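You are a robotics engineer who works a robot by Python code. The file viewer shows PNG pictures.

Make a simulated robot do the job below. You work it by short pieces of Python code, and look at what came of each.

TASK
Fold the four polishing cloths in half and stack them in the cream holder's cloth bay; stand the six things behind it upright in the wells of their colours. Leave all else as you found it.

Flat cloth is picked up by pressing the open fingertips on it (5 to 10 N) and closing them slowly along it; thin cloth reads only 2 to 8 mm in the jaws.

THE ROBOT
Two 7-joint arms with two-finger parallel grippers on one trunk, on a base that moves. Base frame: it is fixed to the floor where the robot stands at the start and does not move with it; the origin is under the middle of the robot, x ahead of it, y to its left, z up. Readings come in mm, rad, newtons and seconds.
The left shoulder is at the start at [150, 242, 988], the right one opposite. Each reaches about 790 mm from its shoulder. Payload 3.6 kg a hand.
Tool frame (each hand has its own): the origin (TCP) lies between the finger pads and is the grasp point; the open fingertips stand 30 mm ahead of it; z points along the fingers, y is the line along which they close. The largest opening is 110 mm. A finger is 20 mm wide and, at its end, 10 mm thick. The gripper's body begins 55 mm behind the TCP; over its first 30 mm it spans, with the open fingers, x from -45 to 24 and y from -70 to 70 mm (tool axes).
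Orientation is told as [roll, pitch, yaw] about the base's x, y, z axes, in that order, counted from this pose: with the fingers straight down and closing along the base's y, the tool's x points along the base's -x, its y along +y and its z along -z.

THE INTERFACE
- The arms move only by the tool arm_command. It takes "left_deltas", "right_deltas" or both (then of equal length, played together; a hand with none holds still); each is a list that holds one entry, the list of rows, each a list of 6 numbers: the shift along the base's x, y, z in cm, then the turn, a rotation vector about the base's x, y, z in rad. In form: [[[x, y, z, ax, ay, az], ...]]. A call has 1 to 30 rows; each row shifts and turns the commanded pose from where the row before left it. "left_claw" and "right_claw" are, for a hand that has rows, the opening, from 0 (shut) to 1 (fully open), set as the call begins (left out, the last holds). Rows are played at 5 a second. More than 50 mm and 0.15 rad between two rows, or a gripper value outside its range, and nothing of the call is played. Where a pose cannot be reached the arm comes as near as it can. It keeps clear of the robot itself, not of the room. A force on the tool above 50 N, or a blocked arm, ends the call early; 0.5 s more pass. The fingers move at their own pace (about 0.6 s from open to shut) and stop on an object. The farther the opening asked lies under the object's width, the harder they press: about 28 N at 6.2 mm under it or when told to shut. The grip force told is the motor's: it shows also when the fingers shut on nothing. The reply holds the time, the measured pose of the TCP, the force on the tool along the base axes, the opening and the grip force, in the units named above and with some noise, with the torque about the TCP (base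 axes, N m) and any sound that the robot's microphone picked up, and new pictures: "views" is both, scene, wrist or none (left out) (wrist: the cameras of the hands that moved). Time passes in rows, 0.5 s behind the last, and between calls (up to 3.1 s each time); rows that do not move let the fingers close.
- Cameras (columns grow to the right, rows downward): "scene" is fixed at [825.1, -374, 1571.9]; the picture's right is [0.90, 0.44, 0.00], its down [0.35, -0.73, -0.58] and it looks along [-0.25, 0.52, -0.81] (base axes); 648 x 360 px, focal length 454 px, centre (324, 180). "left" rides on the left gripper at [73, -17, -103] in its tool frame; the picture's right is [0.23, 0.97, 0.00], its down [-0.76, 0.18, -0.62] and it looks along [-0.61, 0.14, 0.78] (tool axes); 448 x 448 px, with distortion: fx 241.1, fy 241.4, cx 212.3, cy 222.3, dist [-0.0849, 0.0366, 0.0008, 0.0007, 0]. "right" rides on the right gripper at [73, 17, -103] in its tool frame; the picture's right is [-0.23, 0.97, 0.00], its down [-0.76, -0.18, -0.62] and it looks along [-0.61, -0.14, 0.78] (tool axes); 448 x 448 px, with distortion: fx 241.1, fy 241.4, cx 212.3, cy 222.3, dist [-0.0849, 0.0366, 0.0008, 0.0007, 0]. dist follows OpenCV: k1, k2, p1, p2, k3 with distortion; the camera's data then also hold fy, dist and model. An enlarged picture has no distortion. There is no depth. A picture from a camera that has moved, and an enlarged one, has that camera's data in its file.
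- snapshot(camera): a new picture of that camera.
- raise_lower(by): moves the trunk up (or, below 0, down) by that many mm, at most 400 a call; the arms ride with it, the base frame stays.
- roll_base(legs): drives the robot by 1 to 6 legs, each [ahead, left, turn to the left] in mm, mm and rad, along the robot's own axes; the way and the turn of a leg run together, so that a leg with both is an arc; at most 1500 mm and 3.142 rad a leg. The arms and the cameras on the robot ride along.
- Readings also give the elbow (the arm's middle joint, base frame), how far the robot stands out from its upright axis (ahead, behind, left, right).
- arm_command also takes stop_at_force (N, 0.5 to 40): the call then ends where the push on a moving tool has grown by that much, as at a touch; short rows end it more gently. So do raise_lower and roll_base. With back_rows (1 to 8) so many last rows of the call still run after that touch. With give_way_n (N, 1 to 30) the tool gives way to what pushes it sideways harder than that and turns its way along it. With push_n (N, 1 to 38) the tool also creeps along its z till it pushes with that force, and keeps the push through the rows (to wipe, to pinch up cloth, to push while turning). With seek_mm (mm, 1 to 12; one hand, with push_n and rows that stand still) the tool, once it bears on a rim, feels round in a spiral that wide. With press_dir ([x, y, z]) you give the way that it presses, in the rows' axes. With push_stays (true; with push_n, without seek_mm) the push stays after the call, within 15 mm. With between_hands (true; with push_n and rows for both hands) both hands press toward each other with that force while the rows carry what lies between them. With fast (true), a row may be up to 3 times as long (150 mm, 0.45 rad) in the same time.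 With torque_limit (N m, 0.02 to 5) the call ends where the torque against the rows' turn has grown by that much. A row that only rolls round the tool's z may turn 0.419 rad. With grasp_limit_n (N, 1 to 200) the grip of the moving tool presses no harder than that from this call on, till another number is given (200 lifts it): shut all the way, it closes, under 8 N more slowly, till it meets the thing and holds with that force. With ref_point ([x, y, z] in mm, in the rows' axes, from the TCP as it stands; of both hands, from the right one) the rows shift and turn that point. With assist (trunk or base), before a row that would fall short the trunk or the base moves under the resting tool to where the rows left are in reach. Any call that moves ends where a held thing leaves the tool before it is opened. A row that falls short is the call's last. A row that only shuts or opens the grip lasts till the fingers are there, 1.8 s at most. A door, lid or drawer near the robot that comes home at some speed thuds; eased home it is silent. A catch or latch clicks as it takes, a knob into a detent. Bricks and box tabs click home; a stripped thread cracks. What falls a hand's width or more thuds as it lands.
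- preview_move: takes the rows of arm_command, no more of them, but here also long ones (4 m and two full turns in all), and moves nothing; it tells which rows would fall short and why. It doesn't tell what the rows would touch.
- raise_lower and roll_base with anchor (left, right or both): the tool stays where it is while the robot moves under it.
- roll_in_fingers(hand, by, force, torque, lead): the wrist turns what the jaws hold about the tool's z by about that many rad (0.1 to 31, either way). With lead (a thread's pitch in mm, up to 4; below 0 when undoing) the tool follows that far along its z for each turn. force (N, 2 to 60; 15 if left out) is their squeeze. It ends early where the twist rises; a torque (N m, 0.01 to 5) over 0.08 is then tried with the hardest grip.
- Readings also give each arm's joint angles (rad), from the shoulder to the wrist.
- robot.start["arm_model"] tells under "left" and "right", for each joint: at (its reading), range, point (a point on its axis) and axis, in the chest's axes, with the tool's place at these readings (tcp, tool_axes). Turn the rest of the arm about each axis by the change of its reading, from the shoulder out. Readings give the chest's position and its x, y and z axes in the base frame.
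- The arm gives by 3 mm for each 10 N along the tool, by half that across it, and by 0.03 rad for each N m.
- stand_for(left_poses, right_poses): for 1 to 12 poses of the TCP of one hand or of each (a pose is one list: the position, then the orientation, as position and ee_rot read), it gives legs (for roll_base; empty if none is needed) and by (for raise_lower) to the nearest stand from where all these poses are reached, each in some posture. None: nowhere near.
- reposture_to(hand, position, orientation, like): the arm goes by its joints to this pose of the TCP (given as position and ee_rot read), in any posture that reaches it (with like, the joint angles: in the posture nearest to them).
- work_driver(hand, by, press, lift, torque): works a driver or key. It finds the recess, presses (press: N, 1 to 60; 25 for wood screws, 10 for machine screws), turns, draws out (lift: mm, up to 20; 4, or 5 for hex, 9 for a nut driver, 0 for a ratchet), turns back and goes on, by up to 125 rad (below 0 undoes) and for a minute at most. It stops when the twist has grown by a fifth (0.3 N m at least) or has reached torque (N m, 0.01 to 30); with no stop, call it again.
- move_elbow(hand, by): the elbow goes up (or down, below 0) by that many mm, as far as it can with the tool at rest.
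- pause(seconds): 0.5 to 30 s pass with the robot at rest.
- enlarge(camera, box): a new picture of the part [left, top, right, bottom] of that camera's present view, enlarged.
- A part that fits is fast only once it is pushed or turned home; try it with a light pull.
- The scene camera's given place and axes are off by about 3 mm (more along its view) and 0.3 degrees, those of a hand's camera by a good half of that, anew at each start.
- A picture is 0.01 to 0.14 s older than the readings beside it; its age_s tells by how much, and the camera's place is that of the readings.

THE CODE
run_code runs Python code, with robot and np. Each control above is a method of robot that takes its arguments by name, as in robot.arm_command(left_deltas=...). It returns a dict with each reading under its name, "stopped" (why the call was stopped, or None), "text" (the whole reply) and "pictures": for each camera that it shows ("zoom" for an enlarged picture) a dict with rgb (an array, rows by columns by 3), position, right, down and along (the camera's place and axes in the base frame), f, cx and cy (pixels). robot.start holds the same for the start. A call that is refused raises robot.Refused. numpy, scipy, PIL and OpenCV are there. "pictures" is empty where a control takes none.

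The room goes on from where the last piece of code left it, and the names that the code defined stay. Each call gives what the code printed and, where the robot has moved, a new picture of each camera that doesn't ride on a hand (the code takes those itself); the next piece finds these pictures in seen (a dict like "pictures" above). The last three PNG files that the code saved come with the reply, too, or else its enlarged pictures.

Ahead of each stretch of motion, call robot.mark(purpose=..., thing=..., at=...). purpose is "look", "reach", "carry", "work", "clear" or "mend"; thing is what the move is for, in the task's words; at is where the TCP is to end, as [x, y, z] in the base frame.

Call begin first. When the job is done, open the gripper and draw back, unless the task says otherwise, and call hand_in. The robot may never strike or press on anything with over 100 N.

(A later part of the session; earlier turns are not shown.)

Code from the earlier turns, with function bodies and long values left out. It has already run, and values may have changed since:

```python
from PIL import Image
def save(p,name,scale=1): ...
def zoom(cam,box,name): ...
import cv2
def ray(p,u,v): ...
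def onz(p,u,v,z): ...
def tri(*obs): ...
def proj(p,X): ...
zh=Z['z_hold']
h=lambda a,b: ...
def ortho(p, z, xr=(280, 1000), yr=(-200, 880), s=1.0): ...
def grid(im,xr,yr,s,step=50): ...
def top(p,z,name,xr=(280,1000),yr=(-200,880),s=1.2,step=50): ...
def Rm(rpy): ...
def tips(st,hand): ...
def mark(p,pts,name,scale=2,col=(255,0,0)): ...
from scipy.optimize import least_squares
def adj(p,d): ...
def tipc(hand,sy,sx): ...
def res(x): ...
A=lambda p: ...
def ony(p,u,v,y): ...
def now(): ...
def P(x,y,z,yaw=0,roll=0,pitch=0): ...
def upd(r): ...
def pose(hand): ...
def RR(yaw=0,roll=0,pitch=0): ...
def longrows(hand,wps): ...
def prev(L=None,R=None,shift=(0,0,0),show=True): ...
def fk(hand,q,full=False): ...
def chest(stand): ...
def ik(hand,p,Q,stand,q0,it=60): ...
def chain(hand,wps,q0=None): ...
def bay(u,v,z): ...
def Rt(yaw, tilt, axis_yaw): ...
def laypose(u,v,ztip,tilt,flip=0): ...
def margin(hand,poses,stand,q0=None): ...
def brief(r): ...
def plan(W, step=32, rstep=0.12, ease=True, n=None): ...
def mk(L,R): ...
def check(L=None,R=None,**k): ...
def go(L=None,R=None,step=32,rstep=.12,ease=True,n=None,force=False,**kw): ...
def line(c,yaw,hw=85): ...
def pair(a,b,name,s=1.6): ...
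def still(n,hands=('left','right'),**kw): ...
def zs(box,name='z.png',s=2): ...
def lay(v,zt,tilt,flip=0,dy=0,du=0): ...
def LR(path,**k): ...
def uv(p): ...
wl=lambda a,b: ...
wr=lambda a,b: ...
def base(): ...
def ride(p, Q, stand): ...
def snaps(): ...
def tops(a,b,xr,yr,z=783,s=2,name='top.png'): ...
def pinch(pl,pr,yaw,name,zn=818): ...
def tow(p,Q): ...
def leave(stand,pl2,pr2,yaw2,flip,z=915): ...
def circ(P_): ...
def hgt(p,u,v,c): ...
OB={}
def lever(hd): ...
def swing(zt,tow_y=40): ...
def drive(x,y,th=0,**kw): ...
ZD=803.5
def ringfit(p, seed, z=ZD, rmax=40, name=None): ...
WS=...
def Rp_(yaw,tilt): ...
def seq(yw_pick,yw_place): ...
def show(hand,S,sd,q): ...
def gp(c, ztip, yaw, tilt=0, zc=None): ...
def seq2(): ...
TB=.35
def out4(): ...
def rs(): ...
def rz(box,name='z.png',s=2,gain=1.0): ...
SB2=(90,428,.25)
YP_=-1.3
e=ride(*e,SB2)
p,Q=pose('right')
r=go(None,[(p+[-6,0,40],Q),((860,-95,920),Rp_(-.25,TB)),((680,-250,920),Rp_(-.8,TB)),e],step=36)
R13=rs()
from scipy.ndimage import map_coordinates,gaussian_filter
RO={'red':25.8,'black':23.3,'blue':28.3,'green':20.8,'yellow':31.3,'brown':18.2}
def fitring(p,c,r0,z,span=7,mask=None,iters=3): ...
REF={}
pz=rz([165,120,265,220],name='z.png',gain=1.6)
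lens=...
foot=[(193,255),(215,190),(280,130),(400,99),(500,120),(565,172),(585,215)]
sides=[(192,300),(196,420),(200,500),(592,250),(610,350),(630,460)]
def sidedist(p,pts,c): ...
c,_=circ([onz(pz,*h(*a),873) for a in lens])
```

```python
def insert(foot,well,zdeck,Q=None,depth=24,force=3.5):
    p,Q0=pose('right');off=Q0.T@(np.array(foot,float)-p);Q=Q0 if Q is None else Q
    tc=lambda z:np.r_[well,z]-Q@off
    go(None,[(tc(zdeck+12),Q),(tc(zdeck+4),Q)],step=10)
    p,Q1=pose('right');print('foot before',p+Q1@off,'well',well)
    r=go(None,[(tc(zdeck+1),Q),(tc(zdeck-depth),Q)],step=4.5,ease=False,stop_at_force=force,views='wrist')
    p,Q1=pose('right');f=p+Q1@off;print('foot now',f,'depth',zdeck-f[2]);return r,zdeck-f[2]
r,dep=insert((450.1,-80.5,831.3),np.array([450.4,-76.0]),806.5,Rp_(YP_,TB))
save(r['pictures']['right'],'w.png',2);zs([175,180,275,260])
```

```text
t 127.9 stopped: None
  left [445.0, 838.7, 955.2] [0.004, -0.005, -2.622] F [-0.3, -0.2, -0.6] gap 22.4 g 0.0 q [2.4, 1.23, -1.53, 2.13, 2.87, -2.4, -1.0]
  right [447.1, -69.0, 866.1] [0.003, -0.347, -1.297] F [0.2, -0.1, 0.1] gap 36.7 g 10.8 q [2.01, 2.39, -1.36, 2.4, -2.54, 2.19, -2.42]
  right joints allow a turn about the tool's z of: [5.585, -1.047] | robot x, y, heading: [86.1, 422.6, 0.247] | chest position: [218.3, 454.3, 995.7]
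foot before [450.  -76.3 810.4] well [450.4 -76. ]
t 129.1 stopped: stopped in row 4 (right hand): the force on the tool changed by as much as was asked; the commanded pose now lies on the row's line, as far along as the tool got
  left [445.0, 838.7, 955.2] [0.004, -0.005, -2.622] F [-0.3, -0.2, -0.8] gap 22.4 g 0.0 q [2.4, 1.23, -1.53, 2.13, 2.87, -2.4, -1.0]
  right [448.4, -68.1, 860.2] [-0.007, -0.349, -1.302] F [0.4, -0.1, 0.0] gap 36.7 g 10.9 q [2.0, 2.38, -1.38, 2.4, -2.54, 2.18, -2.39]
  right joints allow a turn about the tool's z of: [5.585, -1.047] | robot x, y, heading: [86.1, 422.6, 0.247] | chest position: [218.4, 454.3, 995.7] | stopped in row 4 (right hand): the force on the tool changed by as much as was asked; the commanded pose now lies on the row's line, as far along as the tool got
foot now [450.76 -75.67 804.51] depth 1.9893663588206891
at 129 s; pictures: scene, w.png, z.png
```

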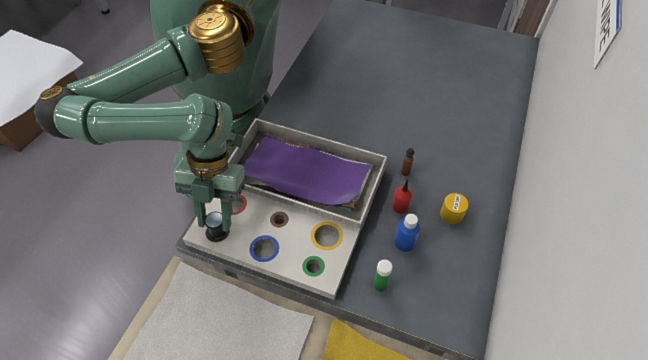

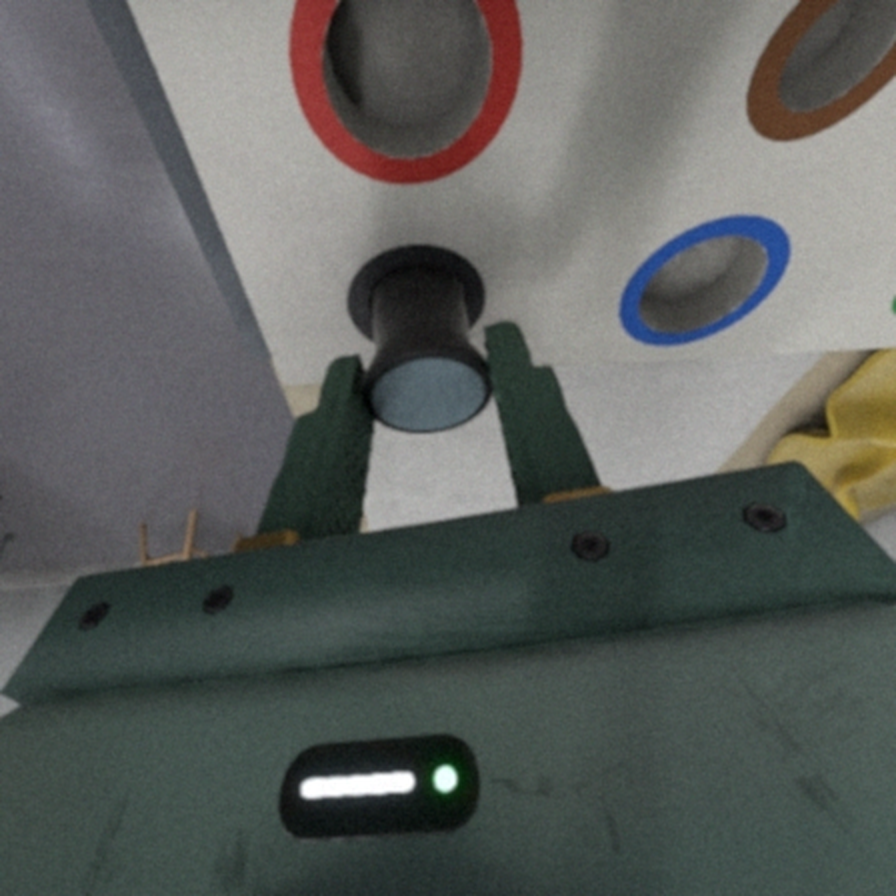

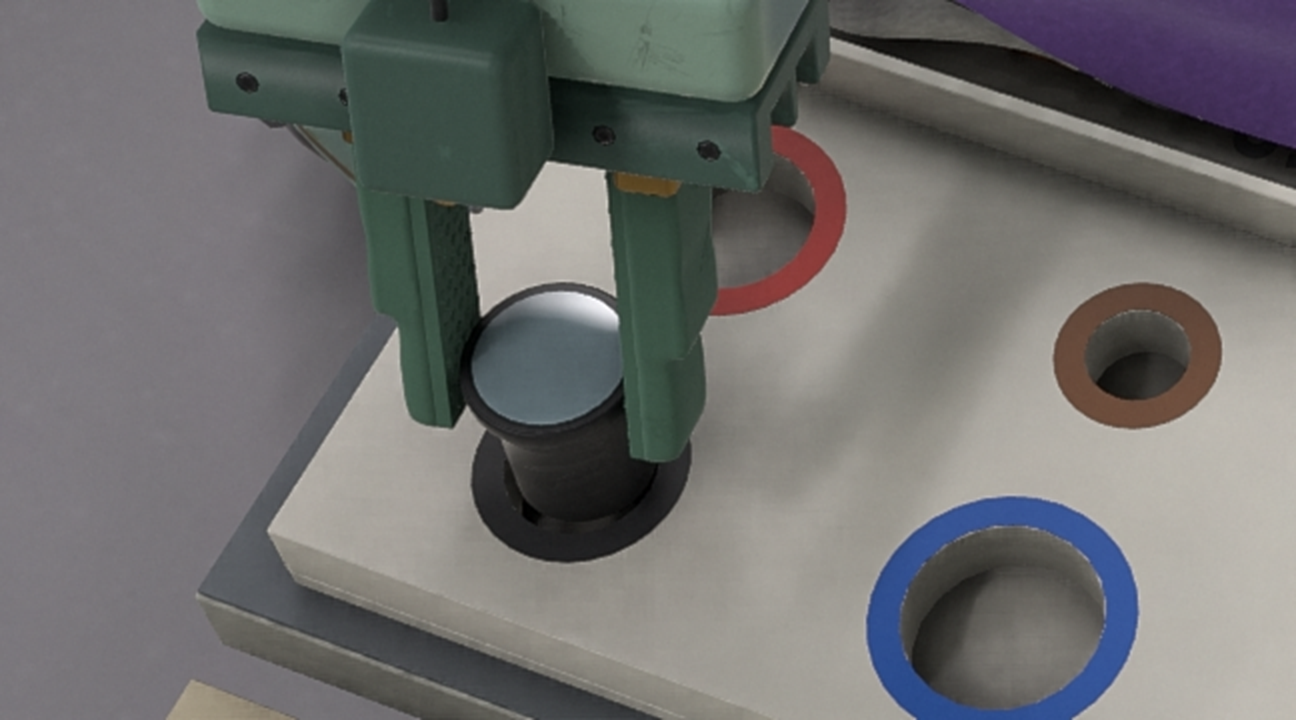

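```python
R14=r['pictures']['right']
def wells(p,names,z0=805,shift=(1,-3)):
    # deck height from the known spacing, then the ring centres
    z=z0
    for it in range(3):
        o={k:fitring(p,REF[k][0]+shift,REF[k][1],z) for k in names};o={k:v for k,v in o.items() if v and v[2]>=40}
        Xr=np.array([REF[k][0] for k in o]);Xo=np.array([v[0] for v in o.values()])
        s=np.linalg.norm(Xo-Xo.mean(0))/np.linalg.norm(Xr-Xr.mean(0)) if len(o)>1 else np.mean([v[1]/REF[k][1] for k,v in o.items()])
        zprev=z;z=p['position'][2]-(p['position'][2]-z)/s
    print('deck',round(zprev,2),{k:(v[0].round(2).tolist(),round(v[1]-REF[k][1],2),v[2],(v[0]-REF[k][0]).round(1).tolist()) for k,v in o.items()});return zprev,o
wells(R14,['black','blue','red','brown'])
pz=rz([165,110,265,210],name='z.png',gain=2.2)
p=robot.enlarge(camera='scene',box=[195,208,240,248])['pictures']['zoom'];Image.fromarray((255*(p['rgb']/255.)**(1/2.2)).astype('uint8')).resize((1296,720),Image.LANCZOS).save('z2.png');PS=p
```

```text
deck 806.58 {'black': ([450.3, -76.06], np.float64(0.12), 88, [1.3, -2.6]), 'blue': ([550.05, -69.16], np.float64(0.03), 119, [1.4, -3.4]), 'red': ([445.68, -8.09], np.float64(0.05), 78, [2.0, -2.4]), 'brown': ([545.2, -1.22], np.float64(0.08), 61, [1.8, -3.2])}
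at 129 s; pictures: z.png, z2.png
```

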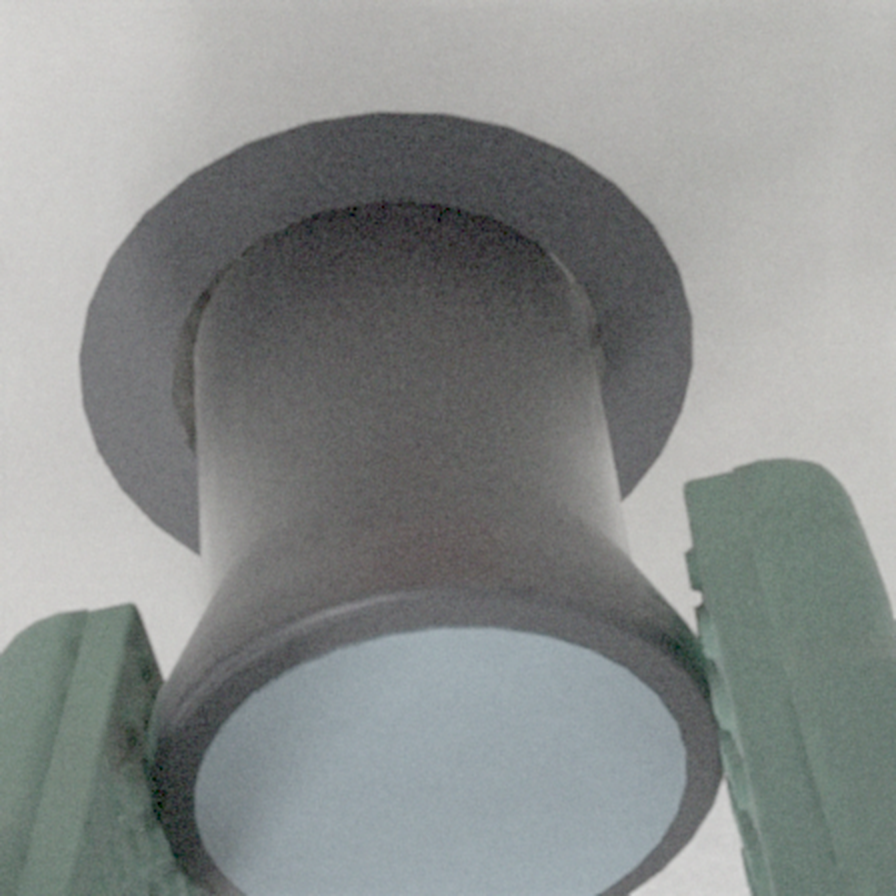

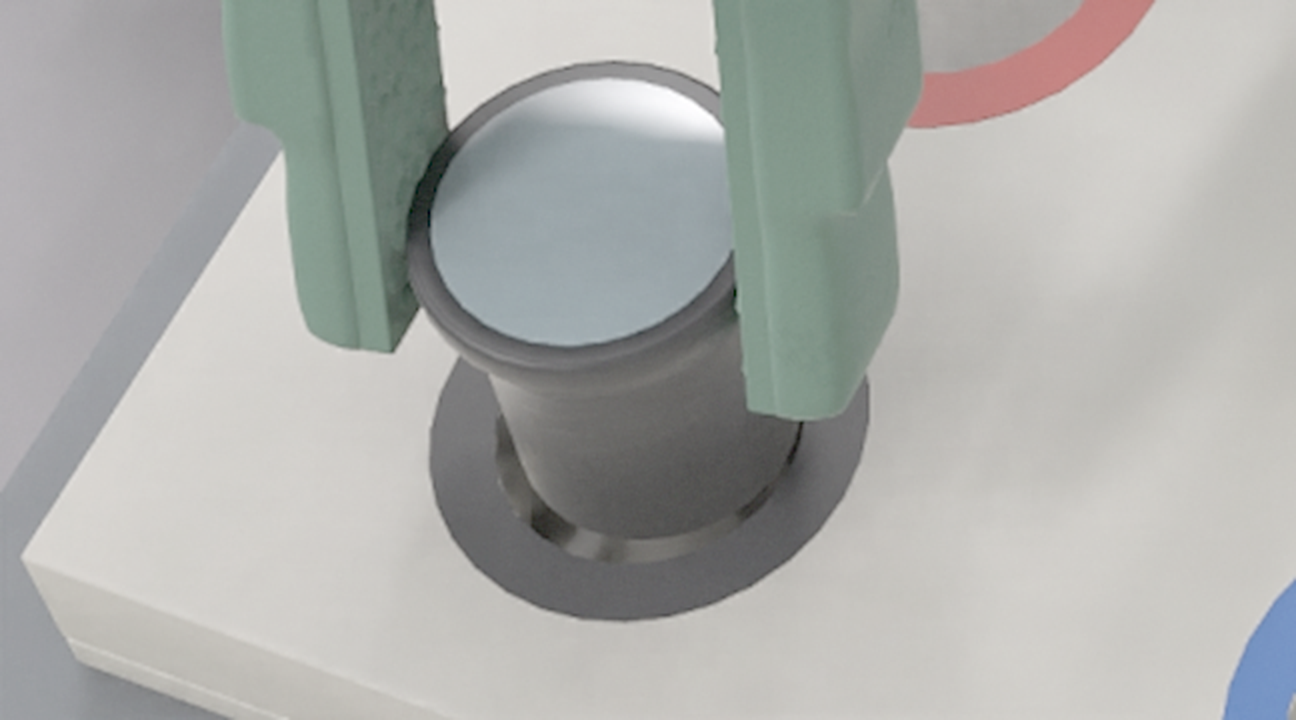

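```python
def rows_r(rows,**kw):
    r=upd(robot.arm_command(right_deltas=[[[a[0]/10,a[1]/10,a[2]/10,0,0,0] for a in rows]],**kw));brief1(r);return r
def brief1(r):
    print('t',r['time'],r['stopped'],r['right_position'],r['right_ee_rot'],'F',r['right_force'],'M',r['right_moment'],'gap',r['right_finger_gap'],r['right_gripper_force'],[l for l in r['text'].split('\n') if 'sound' in l or 'seek' in l or 'felt' in l])
p0,Q0=pose('right')
r=rows_r([(-.7,-1.2,0),(0,0,-2)]+[(0,0,-4)]*5,stop_at_force=3.5,views='wrist');print(pose('right')[0]-p0)
save(r['pictures']['right'],'w.png',2);zs([175,180,275,260])
```

```text
t 131.1 stopped in row 7 (right hand): the force on the tool changed by as much as was asked; the commanded pose now lies on the row's line, as far along as the tool got [448.0, -69.6, 844.2] [-0.005, -0.351, -1.302] F [-0.2, 0.1, 1.5] M [0.0, -0.01, 0.03] gap 36.7 10.4 []
[ -0.4  -1.5 -16. ]
at 131 s; pictures: scene, w.png, z.png
```

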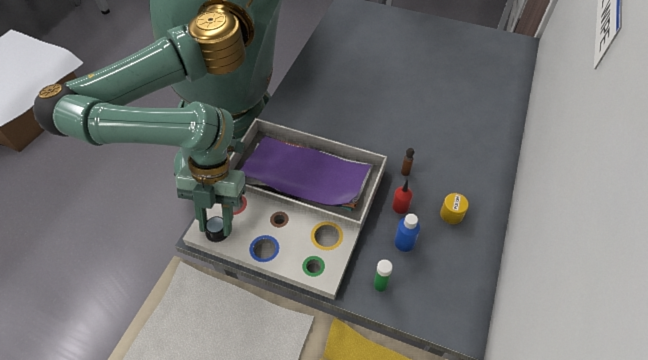

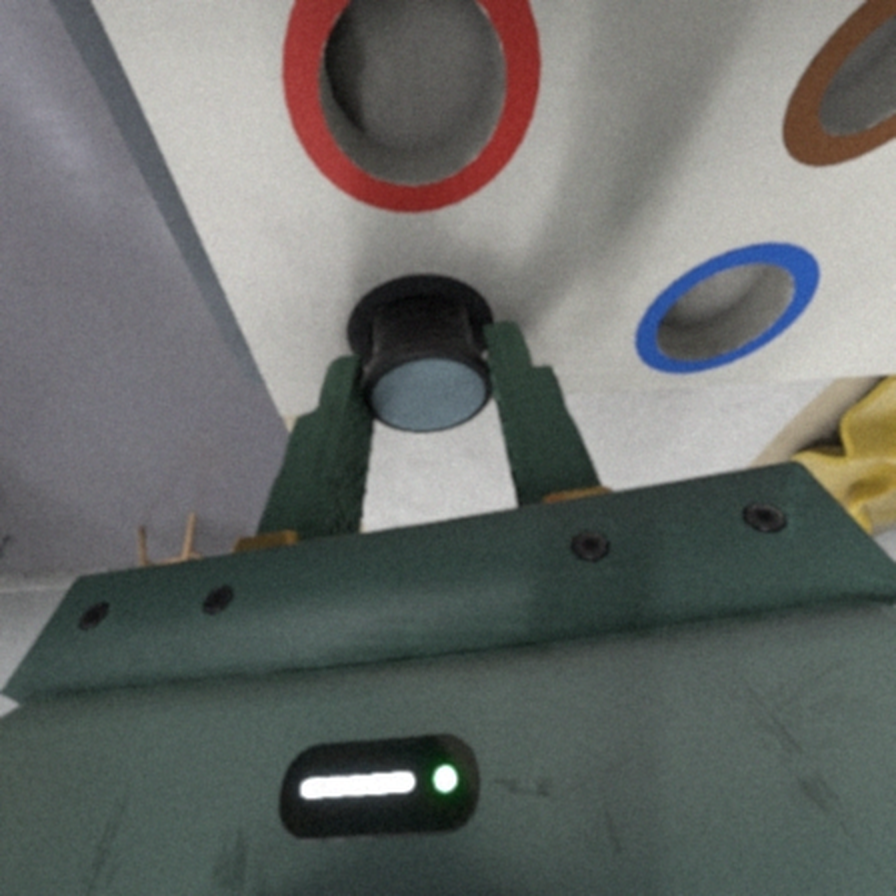

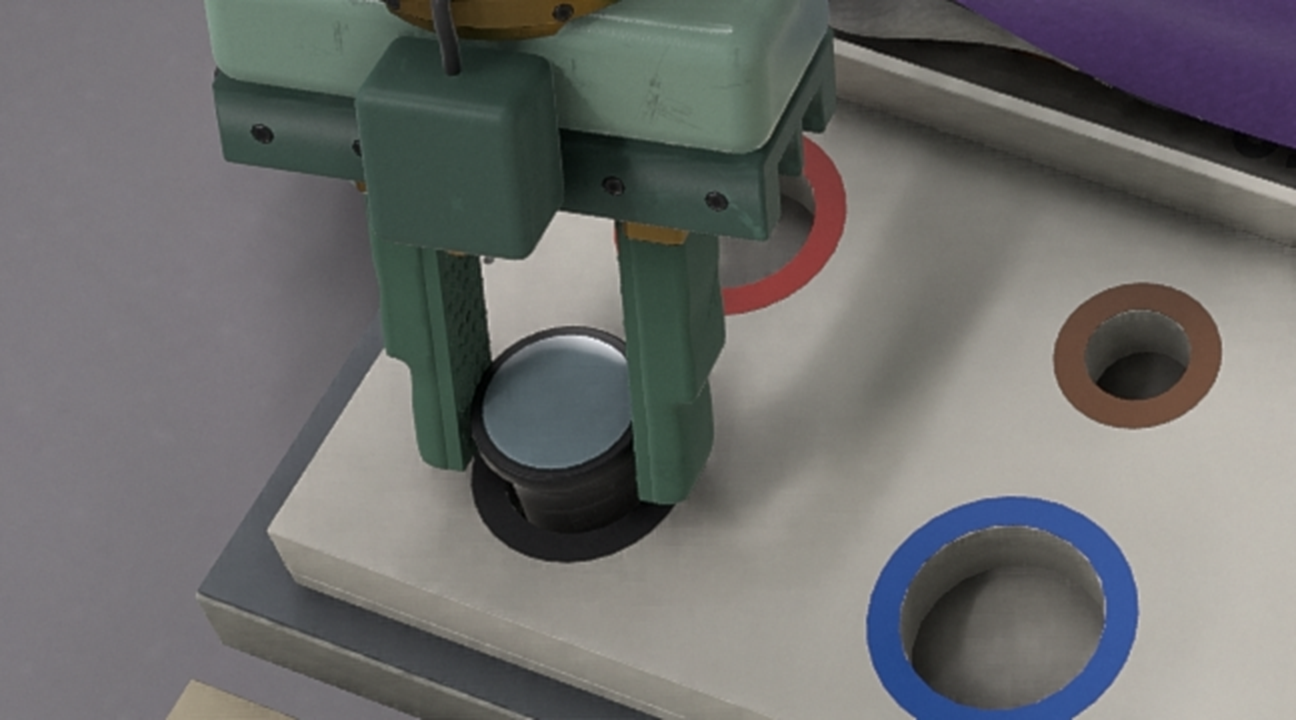

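```python
def go1(R,step=32,rstep=.12,ease=True,n=None,**kw):
    d=plan({'right':R},step,rstep,ease,n);pv=robot.preview_move(**d)
    if any('fall short' in a for a in pv.keys()): print('NOT MOVED:',pv['text']);raise RuntimeError('short')
    r=upd(robot.arm_command(**d,**kw));brief1(r);return r
RAD={'red':17.5,'blue':20,'green':12.5,'yellow':23,'brown':10}
YG=-1.45;QG=RR(YG)
robot.mark(purpose='clear',thing='black loupe',at=[446,-58,890])
rows_r([(0,0,0)]*2,right_claw=.48)
robot.mark(purpose='reach',thing='red oiler',at=[746,147,840])
p,Q=pose('right');c=OB['red']['c']
r=go1([(p+[0,6,42],Q),((540,10,925),Rp_(-1.35,.2)),((*(c+[1,-2]),925),QG)],step=34,views='wrist')
PR=r['pictures']['right'];save(PR,'w.png',2)
def around(X,half): u_=proj(rs(),X)[0];return [u_[0]-half,u_[1]-half,u_[0]+half,u_[1]+half]
pz=rz(around([*c,820],45),gain=1.3)
```

```text
t 131.7 None [447.6, -69.9, 843.8] [-0.007, -0.351, -1.302] F [0.0, 0.2, 0.1] M [-0.01, 0.0, 0.02] gap 52.7 0.0 []
t 134.9 None [747.1, 145.9, 926.1] [0.0, -0.002, -1.454] F [-0.3, 0.2, 0.3] M [-0.03, -0.04, 0.01] gap 52.7 0.1 []
at 135 s; pictures: scene, w.png, z.png
```

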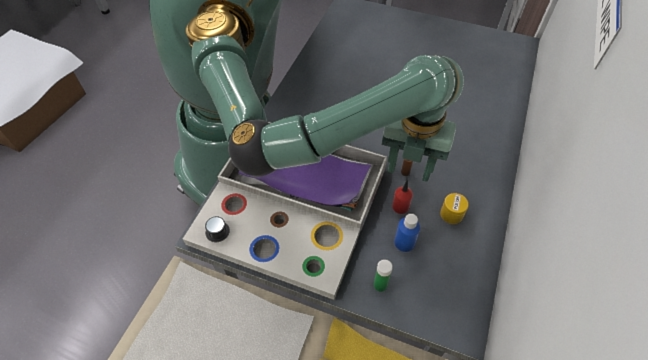

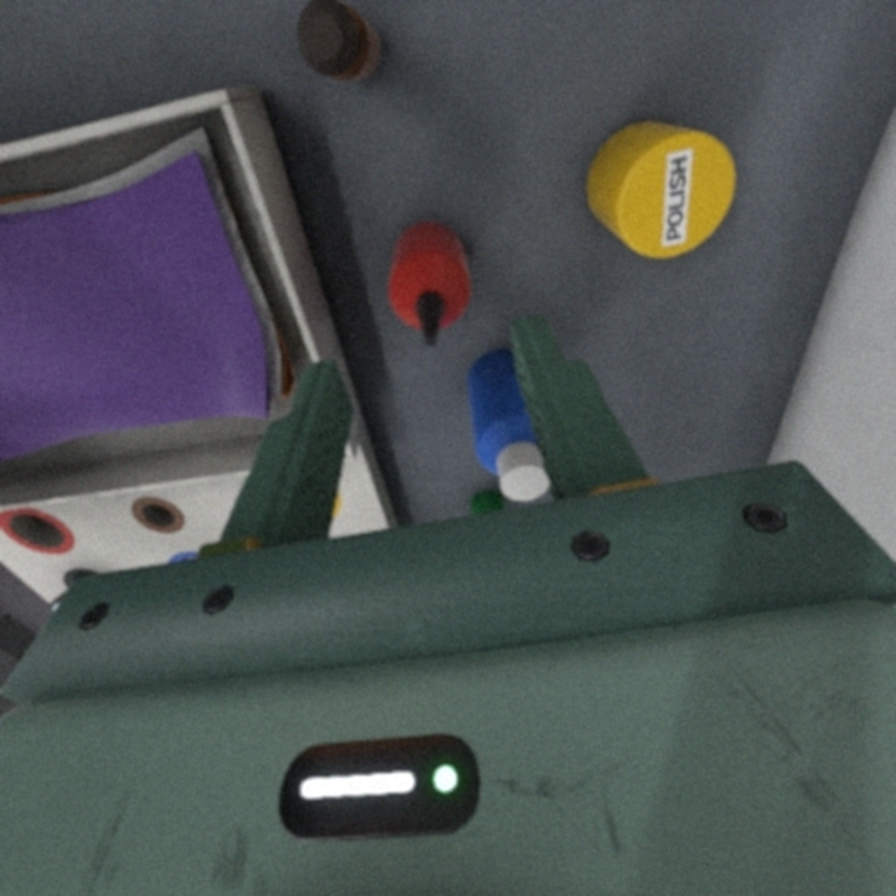

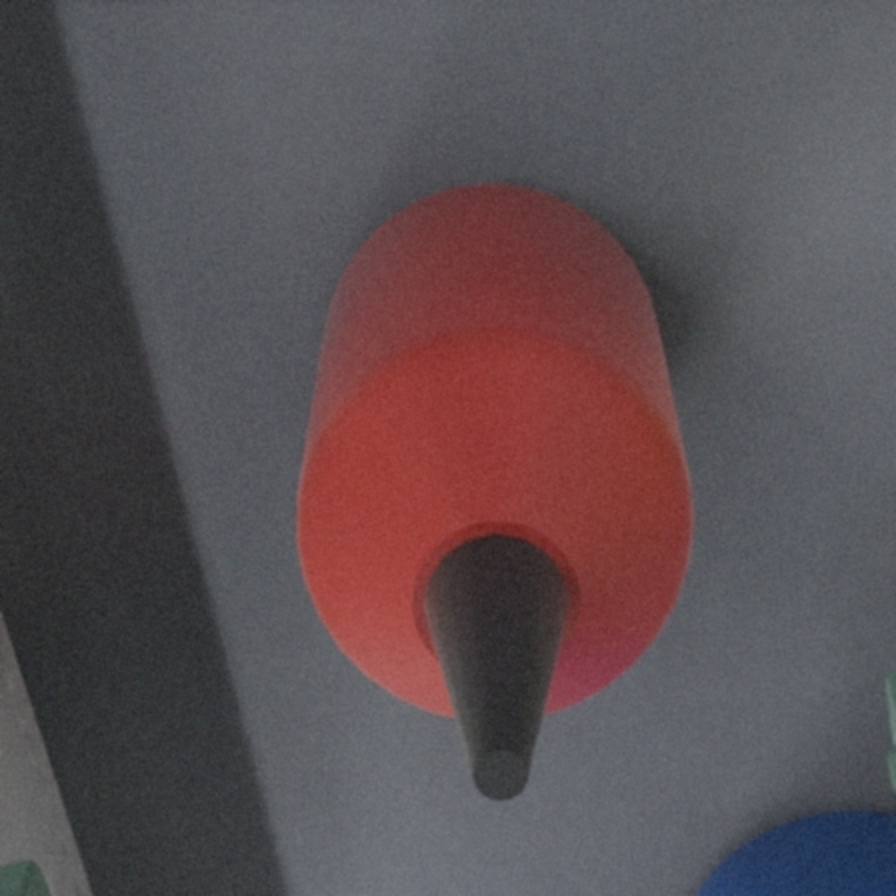

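```python
def score(name,im):
    im=gaussian_filter(im.astype(float),(1.2,1.2,0));R_,G_,B_=im[...,0],im[...,1],im[...,2];s=R_+G_+B_+20
    return {'red':(R_-G_)/s,'blue':(B_-R_)/s,'green':(G_-(R_+B_)/2)/s,'yellow':(R_-B_)/s,'brown':(R_-B_)/s}[name]
def fitcyl(p,name,c0,z0,hmax,r=None,sz=1.2,png='z.png',span=3.5,sr=.15):
    # outline of an upright cylinder (foot arc and both sides); z0 is a prior with spread sz
    r=RAD[name] if r is None else r;img=gaussian_filter(np.asarray(p['rgb']).astype(float),(1,1,0));o=np.asarray(p['position']);x=np.array([c0[0],c0[1],z0,r]);H,W=img.shape[:2]
    sc=score(name,np.asarray(p['rgb']))*(img.sum(2)+20)
    for it in range(4):
        c=x[:2];v=o[:2]-c;D=np.linalg.norm(v);a0=np.arctan2(v[1],v[0]);am=np.arccos(x[3]/D)
        S=[(a0+t*am,x[2]) for t in np.linspace(-.95,.95,36)]+[(a0+s*am,x[2]+hh) for s in(-1,1) for hh in np.linspace(3,hmax,14)]
        sp=span if it==0 else 1.6;rr=np.arange(-sp,sp,.05);U=[]
        for a,z in S:
            X=np.c_[c+(x[3]+rr)[:,None]*[np.cos(a),np.sin(a)],np.full(len(rr),z)];u_=proj(p,X)
            if u_.min()<2 or u_[:,0].max()>W-2 or u_[:,1].max()>H-2: continue
            gr=-np.gradient(gaussian_filter(map_coordinates(sc,[u_[:,1]-.5,u_[:,0]-.5],order=1),3));i=gr.argmax()
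            if 1<i<len(rr)-2: U.append(u_[i])
        Dd=np.array([ray(p,*u_)[1] for u_ in U])
        def f(q):
            t=((q[:2]-o[:2])@Dd[:,:2].T)/(Dd[:,:2]**2).sum(1);t=np.minimum(t,(q[2]-o[2])/Dd[:,2])
            return np.r_[(np.linalg.norm(o[:2]+t[:,None]*Dd[:,:2]-q[:2],axis=1)-q[3])/.4,(q[2]-z0)/sz,(q[3]-r)/sr]
        s=least_squares(f,x,loss='soft_l1');x=s.x
    im=cv2.resize((255*(np.asarray(p['rgb'])/255.)**(1/1.4)).astype('uint8'),None,fx=1.6,fy=1.6,interpolation=cv2.INTER_CUBIC)
    for u_ in U: cv2.circle(im,(int(u_[0]*1.6),int(u_[1]*1.6)),2,(0,255,255),-1)
    Image.fromarray(im).save(png);print(name,'axis/z/r',x,'rms',round(float(np.sqrt(np.mean((s.fun[:-2]*.4)**2))),2),len(U));return x
xr_=fitcyl(pz,'red',OB['red']['c']+[2,-2],783.5,42,span=5)
print('tip',onz(pz,*h(501,775),783.5+93),'shoulder',circ([onz(pz,*h(*a),783.5+46.7) for a in[(298,520),(330,640),(440,713),(600,690),(680,590),(690,490),(495,328)]]))
```

```text
red axis/z/r [749.7  143.57 783.49  17.5 ] rms 0.03 64
tip [749.66 143.59 876.5 ] shoulder (array([749.57, 143.53]), np.float64(17.42990361776537))
at 135 s; pictures: z.png
```

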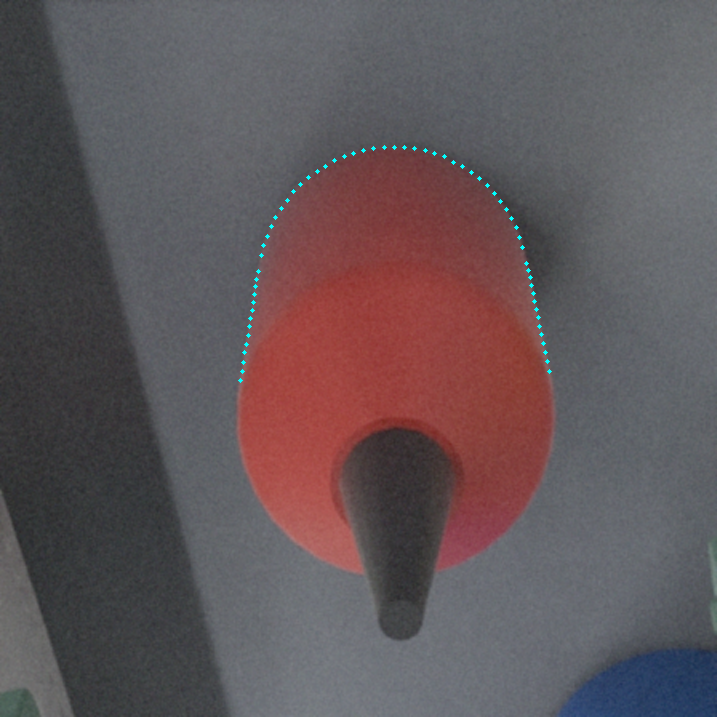

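```python
def grab(name,label,x,ztcp,force=8,claw=None):
    t=np.r_[x[:2],ztcp]-0.7*QG[:,1];p,_=pose('right');kw={} if claw is None else dict(right_claw=claw)
    go1([(np.r_[t[:2],(p[2]+ztcp)/2+8],QG),(t,QG)],step=24,**kw)
    r=rows_r([(0,0,0)]*2,right_claw=0,grasp_limit_n=force)
    assert abs(r['right_finger_gap']-2*RAD[name])<4
    p,Q=pose('right');return p,np.array([0,0.7,p[2]-x[2]])
def hover(name,label,way,off,sh=(1.7,-2.8),zd=806.5,Q=None):
    Q=QG if Q is None else Q
    w=REF[name][0]+sh;t=np.r_[w,zd+22]-Q@off
    robot.mark(purpose='carry',thing=label,at=[float(t[0]),float(t[1]),float(t[2]-38)])
    p,Q0=pose('right');r=go1([(p+[0,0,38],Q0)]+[(a,Q) for a in way]+[(t+[0,0,8],Q),(t,Q)],step=30,views='wrist')
    assert abs(r['right_finger_gap']-2*RAD[name])<4
    P_=rs();save(P_,'w.png',1.6);p,Q=pose('right');return P_,p+Q@off
p,off=grab('red','red oiler',xr_,837)
P_,f0=hover('red','red oiler',[(690,113,900),(520,30,902)],off)
zd,o=wells(P_,['red','brown','blue','black'])
pz=rz(around(f0+[0,0,8],55));x=fitcyl(pz,'red',f0[:2],f0[2],20,sz=.8);print(f0)
```

```text
t 136.3 None [748.0, 143.5, 836.0] [0.004, -0.003, -1.454] F [0.3, 0.2, 0.2] M [-0.01, 0.06, 0.01] gap 52.7 0.0 []
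t 138.2 None [748.7, 143.4, 836.8] [0.009, -0.004, -1.449] F [1.3, -0.7, 1.7] M [-0.04, -0.04, -0.02] gap 33.8 8.6 []
t 141.6 None [444.3, -9.0, 881.3] [-0.005, 0.0, -1.447] F [0.0, 0.2, 0.0] M [-0.03, 0.0, 0.02] gap 33.8 7.6 []
deck 806.69 {'red': ([446.06, -8.31], np.float64(-0.02), 76, [2.3, -2.6]), 'brown': ([545.65, -1.47], np.float64(-0.06), 120, [2.2, -3.4]), 'blue': ([550.48, -69.38], np.float64(-0.09), 120, [1.8, -3.6])}
red axis/z/r [445.4   -8.39 828.3   17.53] rms 0.54 64
[444.73  -8.95 827.98]
at 142 s; pictures: scene, w.png, z.png
```

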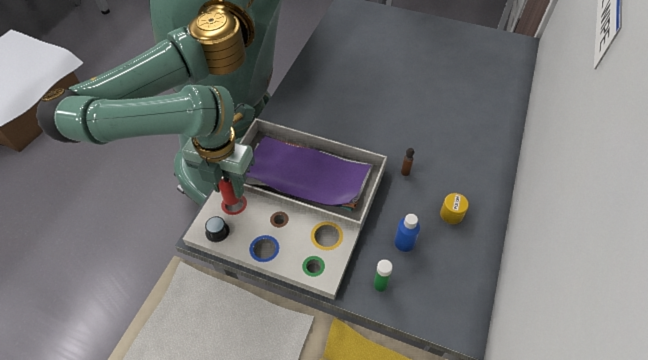

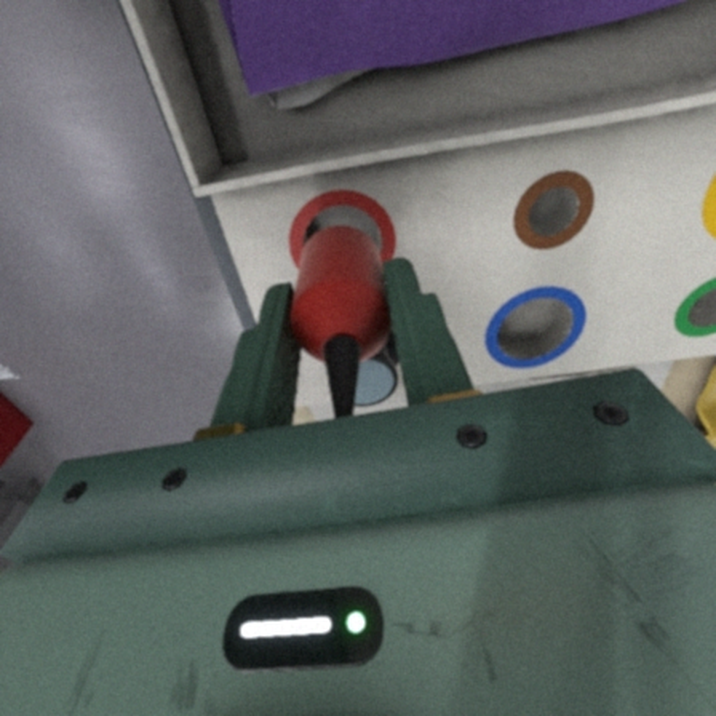

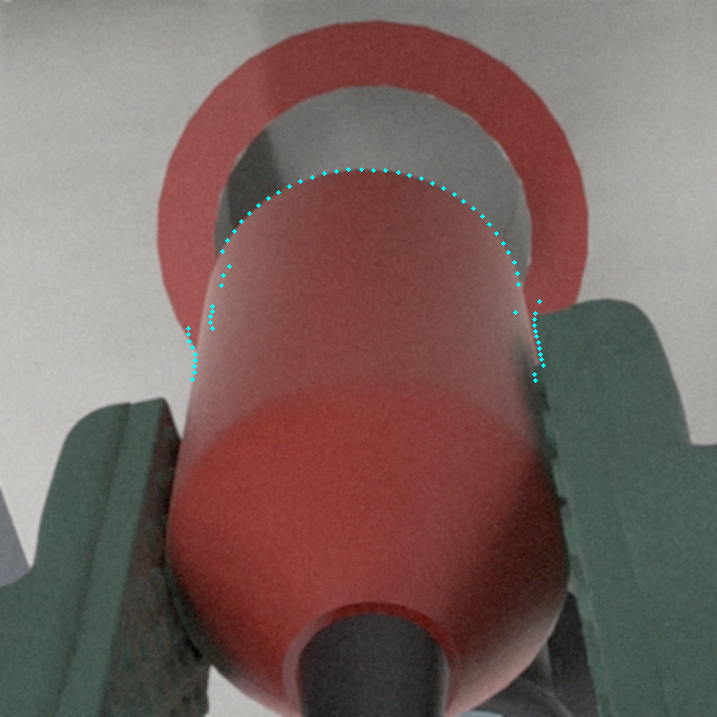

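```python
def insert(foot,well,zdeck,depth=21,force=3.5):
    p,Q=pose('right');off=Q.T@(np.array(foot,float)-p);d=np.r_[well,zdeck+4]-foot
    rows_r([(d[0],d[1],d[2]*.4),(0,0,d[2]*.4),(0,0,d[2]*.2)])
    p,Q1=pose('right');f=p+Q1@off;e=np.r_[well,0]-f;print('foot before',f,'well',well)
    k=.7 if np.linalg.norm(e[:2])>.4 else 0;n=5;dz=(zdeck-depth-f[2]+2)/n
    r=rows_r([(k*e[0],k*e[1],-2)]+[(0,0,dz)]*n,stop_at_force=force,views='wrist')
    p,Q1=pose('right');f=p+Q1@off;print('foot now',f,'depth',zdeck-f[2]);save(r['pictures']['right'],'w.png',1.6);return zdeck-f[2]
dep=insert(x[:3],o['red'][0],zd)
zs([185,160,285,240])
```

```text
t 142.7 None [445.5, -9.2, 863.6] [-0.005, 0.0, -1.449] F [-0.1, 0.4, 0.1] M [-0.05, -0.02, 0.02] gap 33.8 7.5 []
foot before [446.61  -8.6  810.6 ] well [446.06  -8.31]
t 144.6 stopped in row 6 (right hand): the force on the tool changed by as much as was asked; the commanded pose now lies on the row's line, as far along as the tool got [445.3, -8.9, 843.0] [-0.005, -0.002, -1.447] F [-0.5, 0.0, 1.3] M [-0.04, -0.01, 0.02] gap 33.8 7.5 []
foot now [446.42  -8.4  790.  ] depth 16.689727331102176
at 145 s; pictures: scene, w.png, z.png
```

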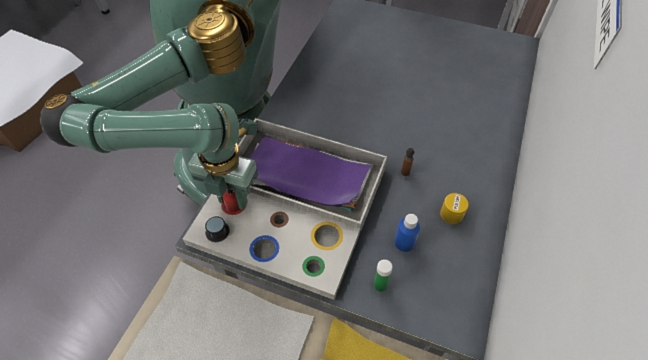

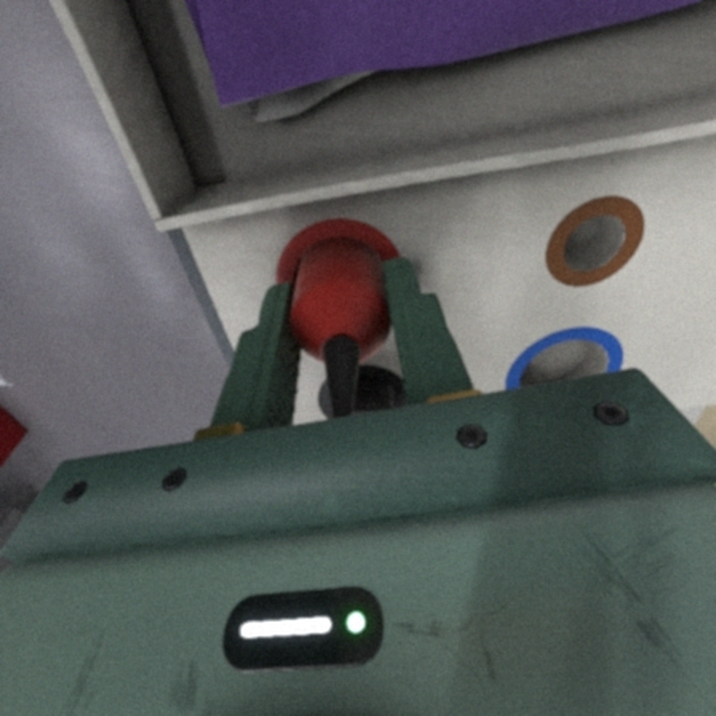

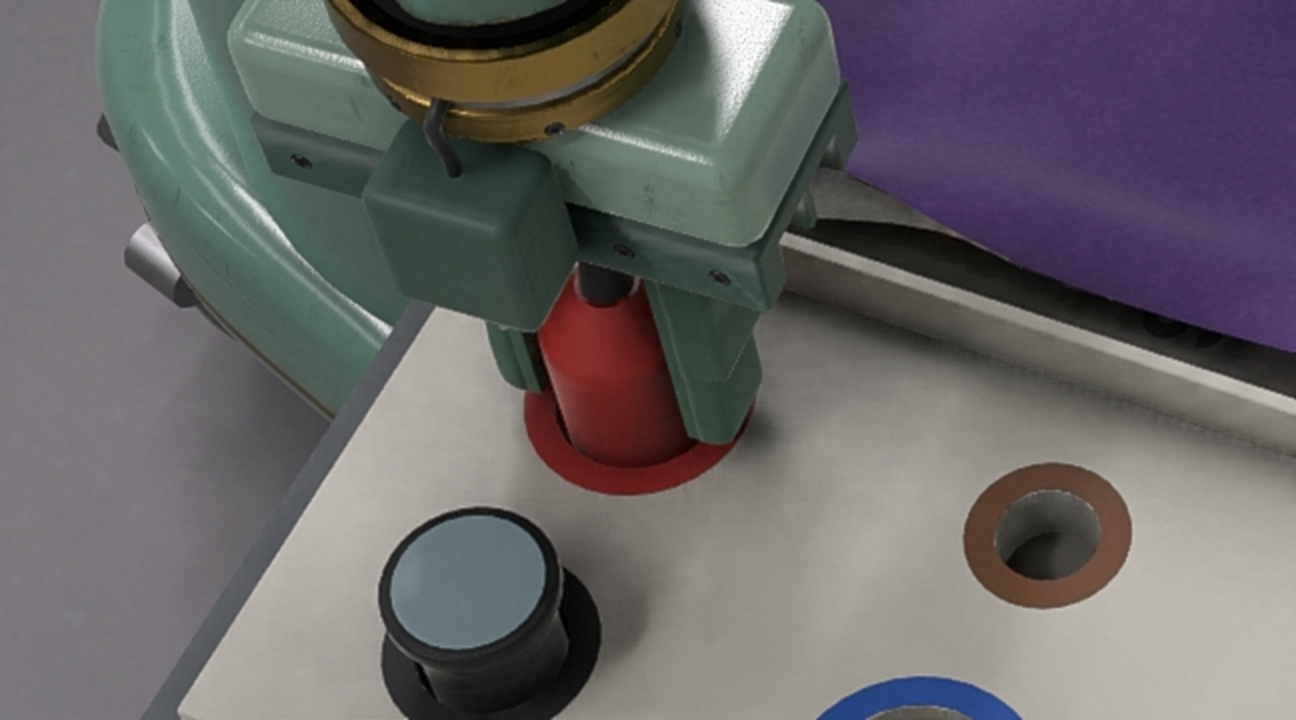

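```python
def nxt(prev_label,claw,name,label,way,zh_,half=45,hmax=42,up=42):
    p,Q=pose('right');robot.mark(purpose='clear',thing=prev_label,at=[float(p[0]),float(p[1]),float(p[2]+up)])
    rows_r([(0,0,0)]*2,right_claw=claw)
    c=OB[name]['c']+[3.3,-3];robot.mark(purpose='reach',thing=label,at=[float(c[0]),float(c[1]),837])
    p,Q=pose('right')
    r=go1([(p+[0,0,up],Q)]+[(a,QG) for a in way]+[((*c,zh_),QG)],step=34,views='wrist');save(r['pictures']['right'],'w.png',1.6)
    pz=rz(around([*c,805],half),gain=1.3);return fitcyl(pz,name,c,783.5,hmax,span=4)
x=nxt('red oiler',.43,'brown','brown brush',[(462,35,915),(600,140,920)],915,half=35,hmax=40)
```

```text
t 145.2 None [445.5, -9.1, 842.8] [-0.005, -0.002, -1.447] F [-0.2, 0.2, 0.3] M [-0.02, -0.02, 0.01] gap 47.8 0.0 []
t 148.3 None [728.5, 232.0, 914.4] [-0.002, 0.005, -1.449] F [-0.1, 0.0, 0.1] M [0.0, -0.02, 0.02] gap 47.8 0.1 []
brown axis/z/r [729.75 231.66 783.49   9.99] rms 0.05 64
at 148 s; pictures: scene, w.png, z.png
```

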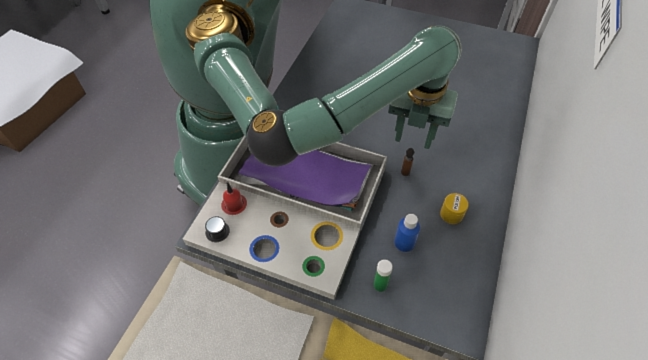

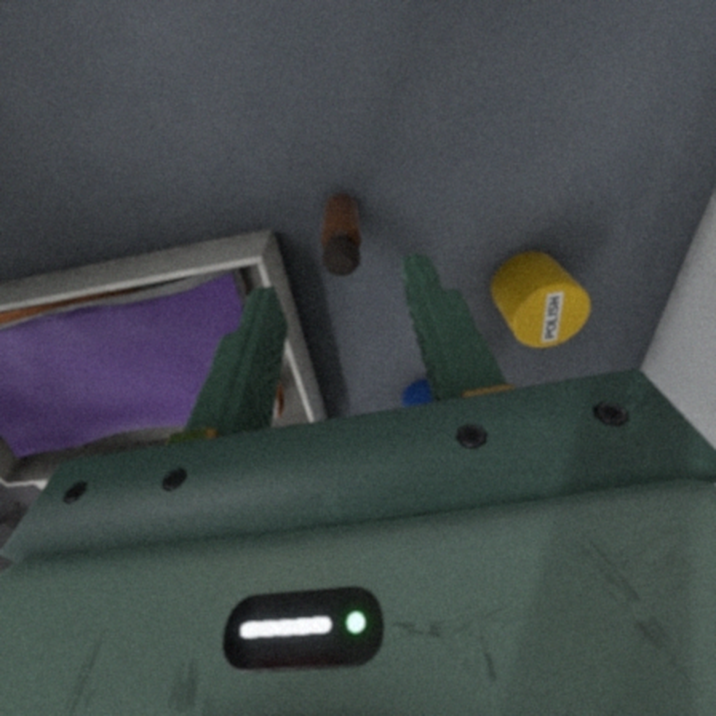

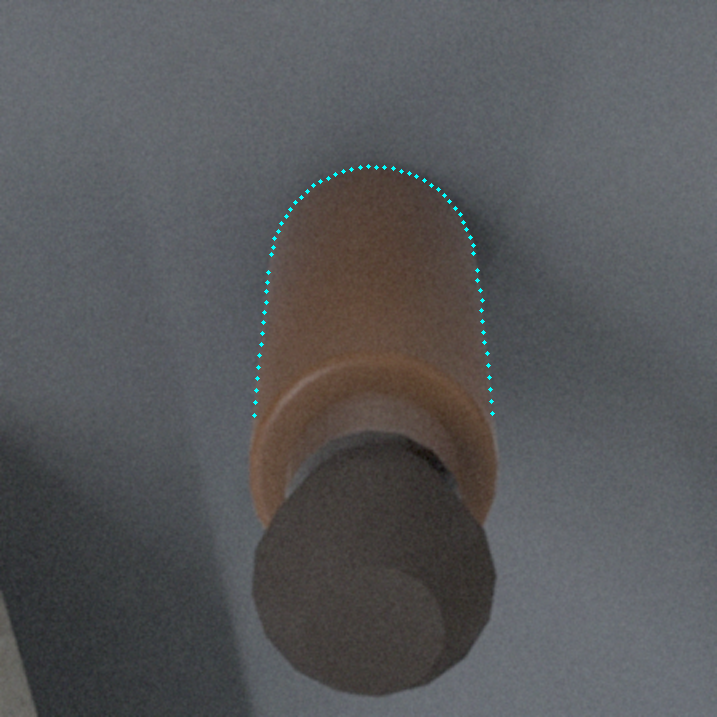

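```python
p,off=grab('brown','brown brush',x,837,claw=.33)
P_,f0=hover('brown','brown brush',[(690,182,900),(595,60,902)],off,sh=(2.4,-3.3))
zd,o=wells(P_,['brown','blue','yellow','green'])
pz=rz(around(f0+[0,0,0],42));x=fitcyl(pz,'brown',f0[:2],f0[2],20,sz=.8);print(f0)
```

```text
t 149.9 None [728.7, 230.8, 837.2] [0.004, 0.005, -1.45] F [0.2, 0.2, -0.1] M [-0.02, 0.02, 0.02] gap 35.6 0.1 []
t 151.7 None [729.0, 231.0, 837.8] [0.002, 0.005, -1.448] F [0.6, 0.3, 1.6] M [0.06, -0.05, 0.01] gap 19.2 7.7 []
t 154.8 None [544.1, -1.2, 883.1] [0.002, -0.005, -1.455] F [0.0, 0.3, -0.3] M [-0.02, -0.01, 0.02] gap 19.2 8.0 []
deck 806.65 {'brown': ([546.14, -0.94], np.float64(-0.11), 87, [2.7, -2.9]), 'yellow': ([645.71, 5.83], np.float64(-0.09), 116, [2.6, -3.9]), 'green': ([650.45, -62.1], np.float64(0.01), 120, [2.1, -4.0])}
brown axis/z/r [545.22  -1.36 828.72   9.62] rms 0.55 64
[544.93  -1.38 828.79]
at 155 s; pictures: scene, w.png, z.png
```

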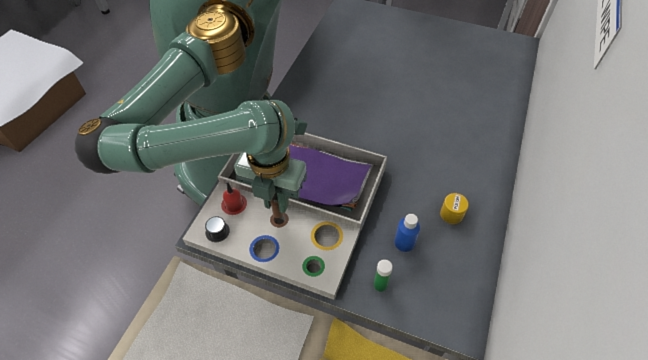

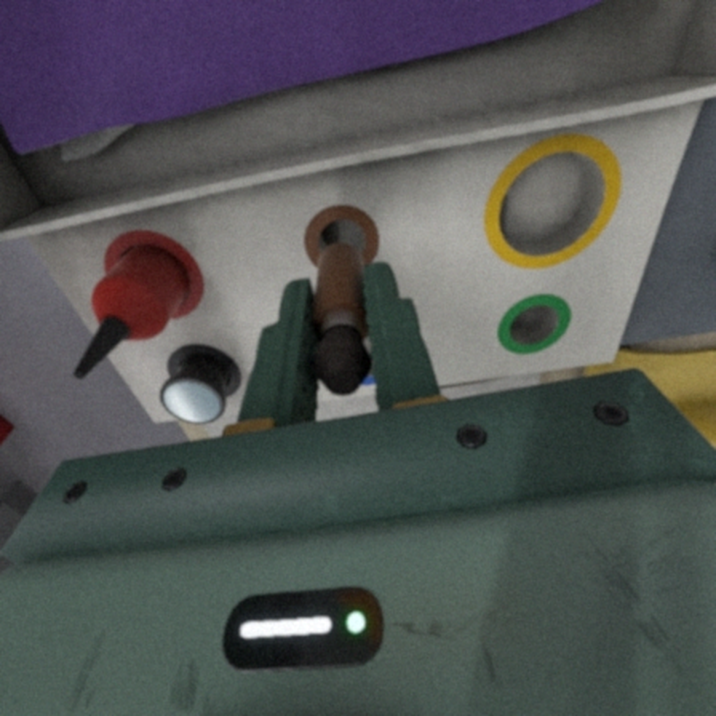

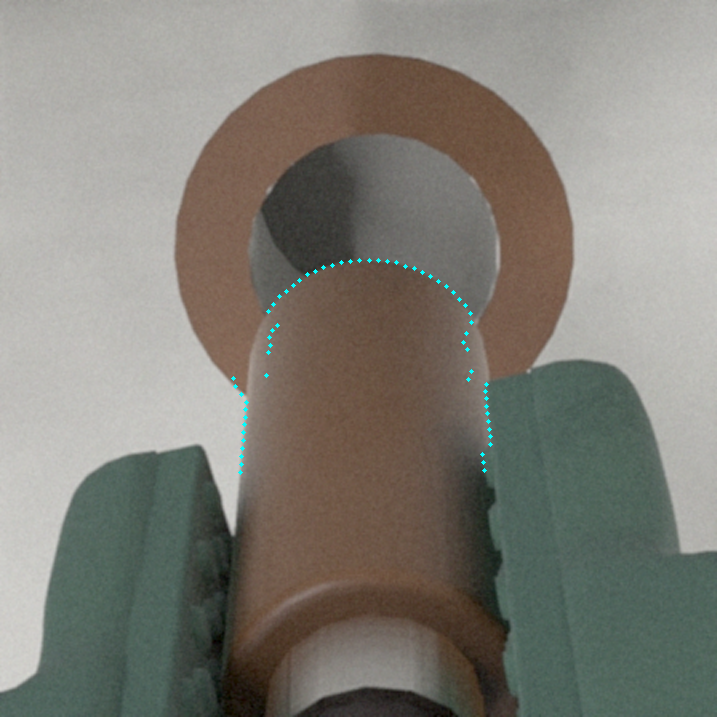

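```python
dep=insert(np.array([545.2,-1.6,828.7]),o['brown'][0]+[0,-.1],zd)
zs([225,175,325,255])
```

```text
t 155.7 None [545.8, -0.7, 864.6] [0.0, -0.005, -1.455] F [-0.1, 0.3, 0.2] M [-0.03, -0.03, 0.01] gap 19.2 7.7 []
foot before [546.79  -1.11 810.2 ] well [546.14  -1.04]
t 157.6 stopped in row 6 (right hand): the force on the tool changed by as much as was asked; the commanded pose now lies on the row's line, as far along as the tool got [545.1, -0.9, 844.1] [0.002, -0.007, -1.456] F [-0.3, 0.2, 1.3] M [-0.01, 0.02, 0.02] gap 19.2 7.1 []
foot now [546.21  -1.41 789.7 ] depth 16.948596250342916
at 158 s; pictures: scene, w.png, z.png
```

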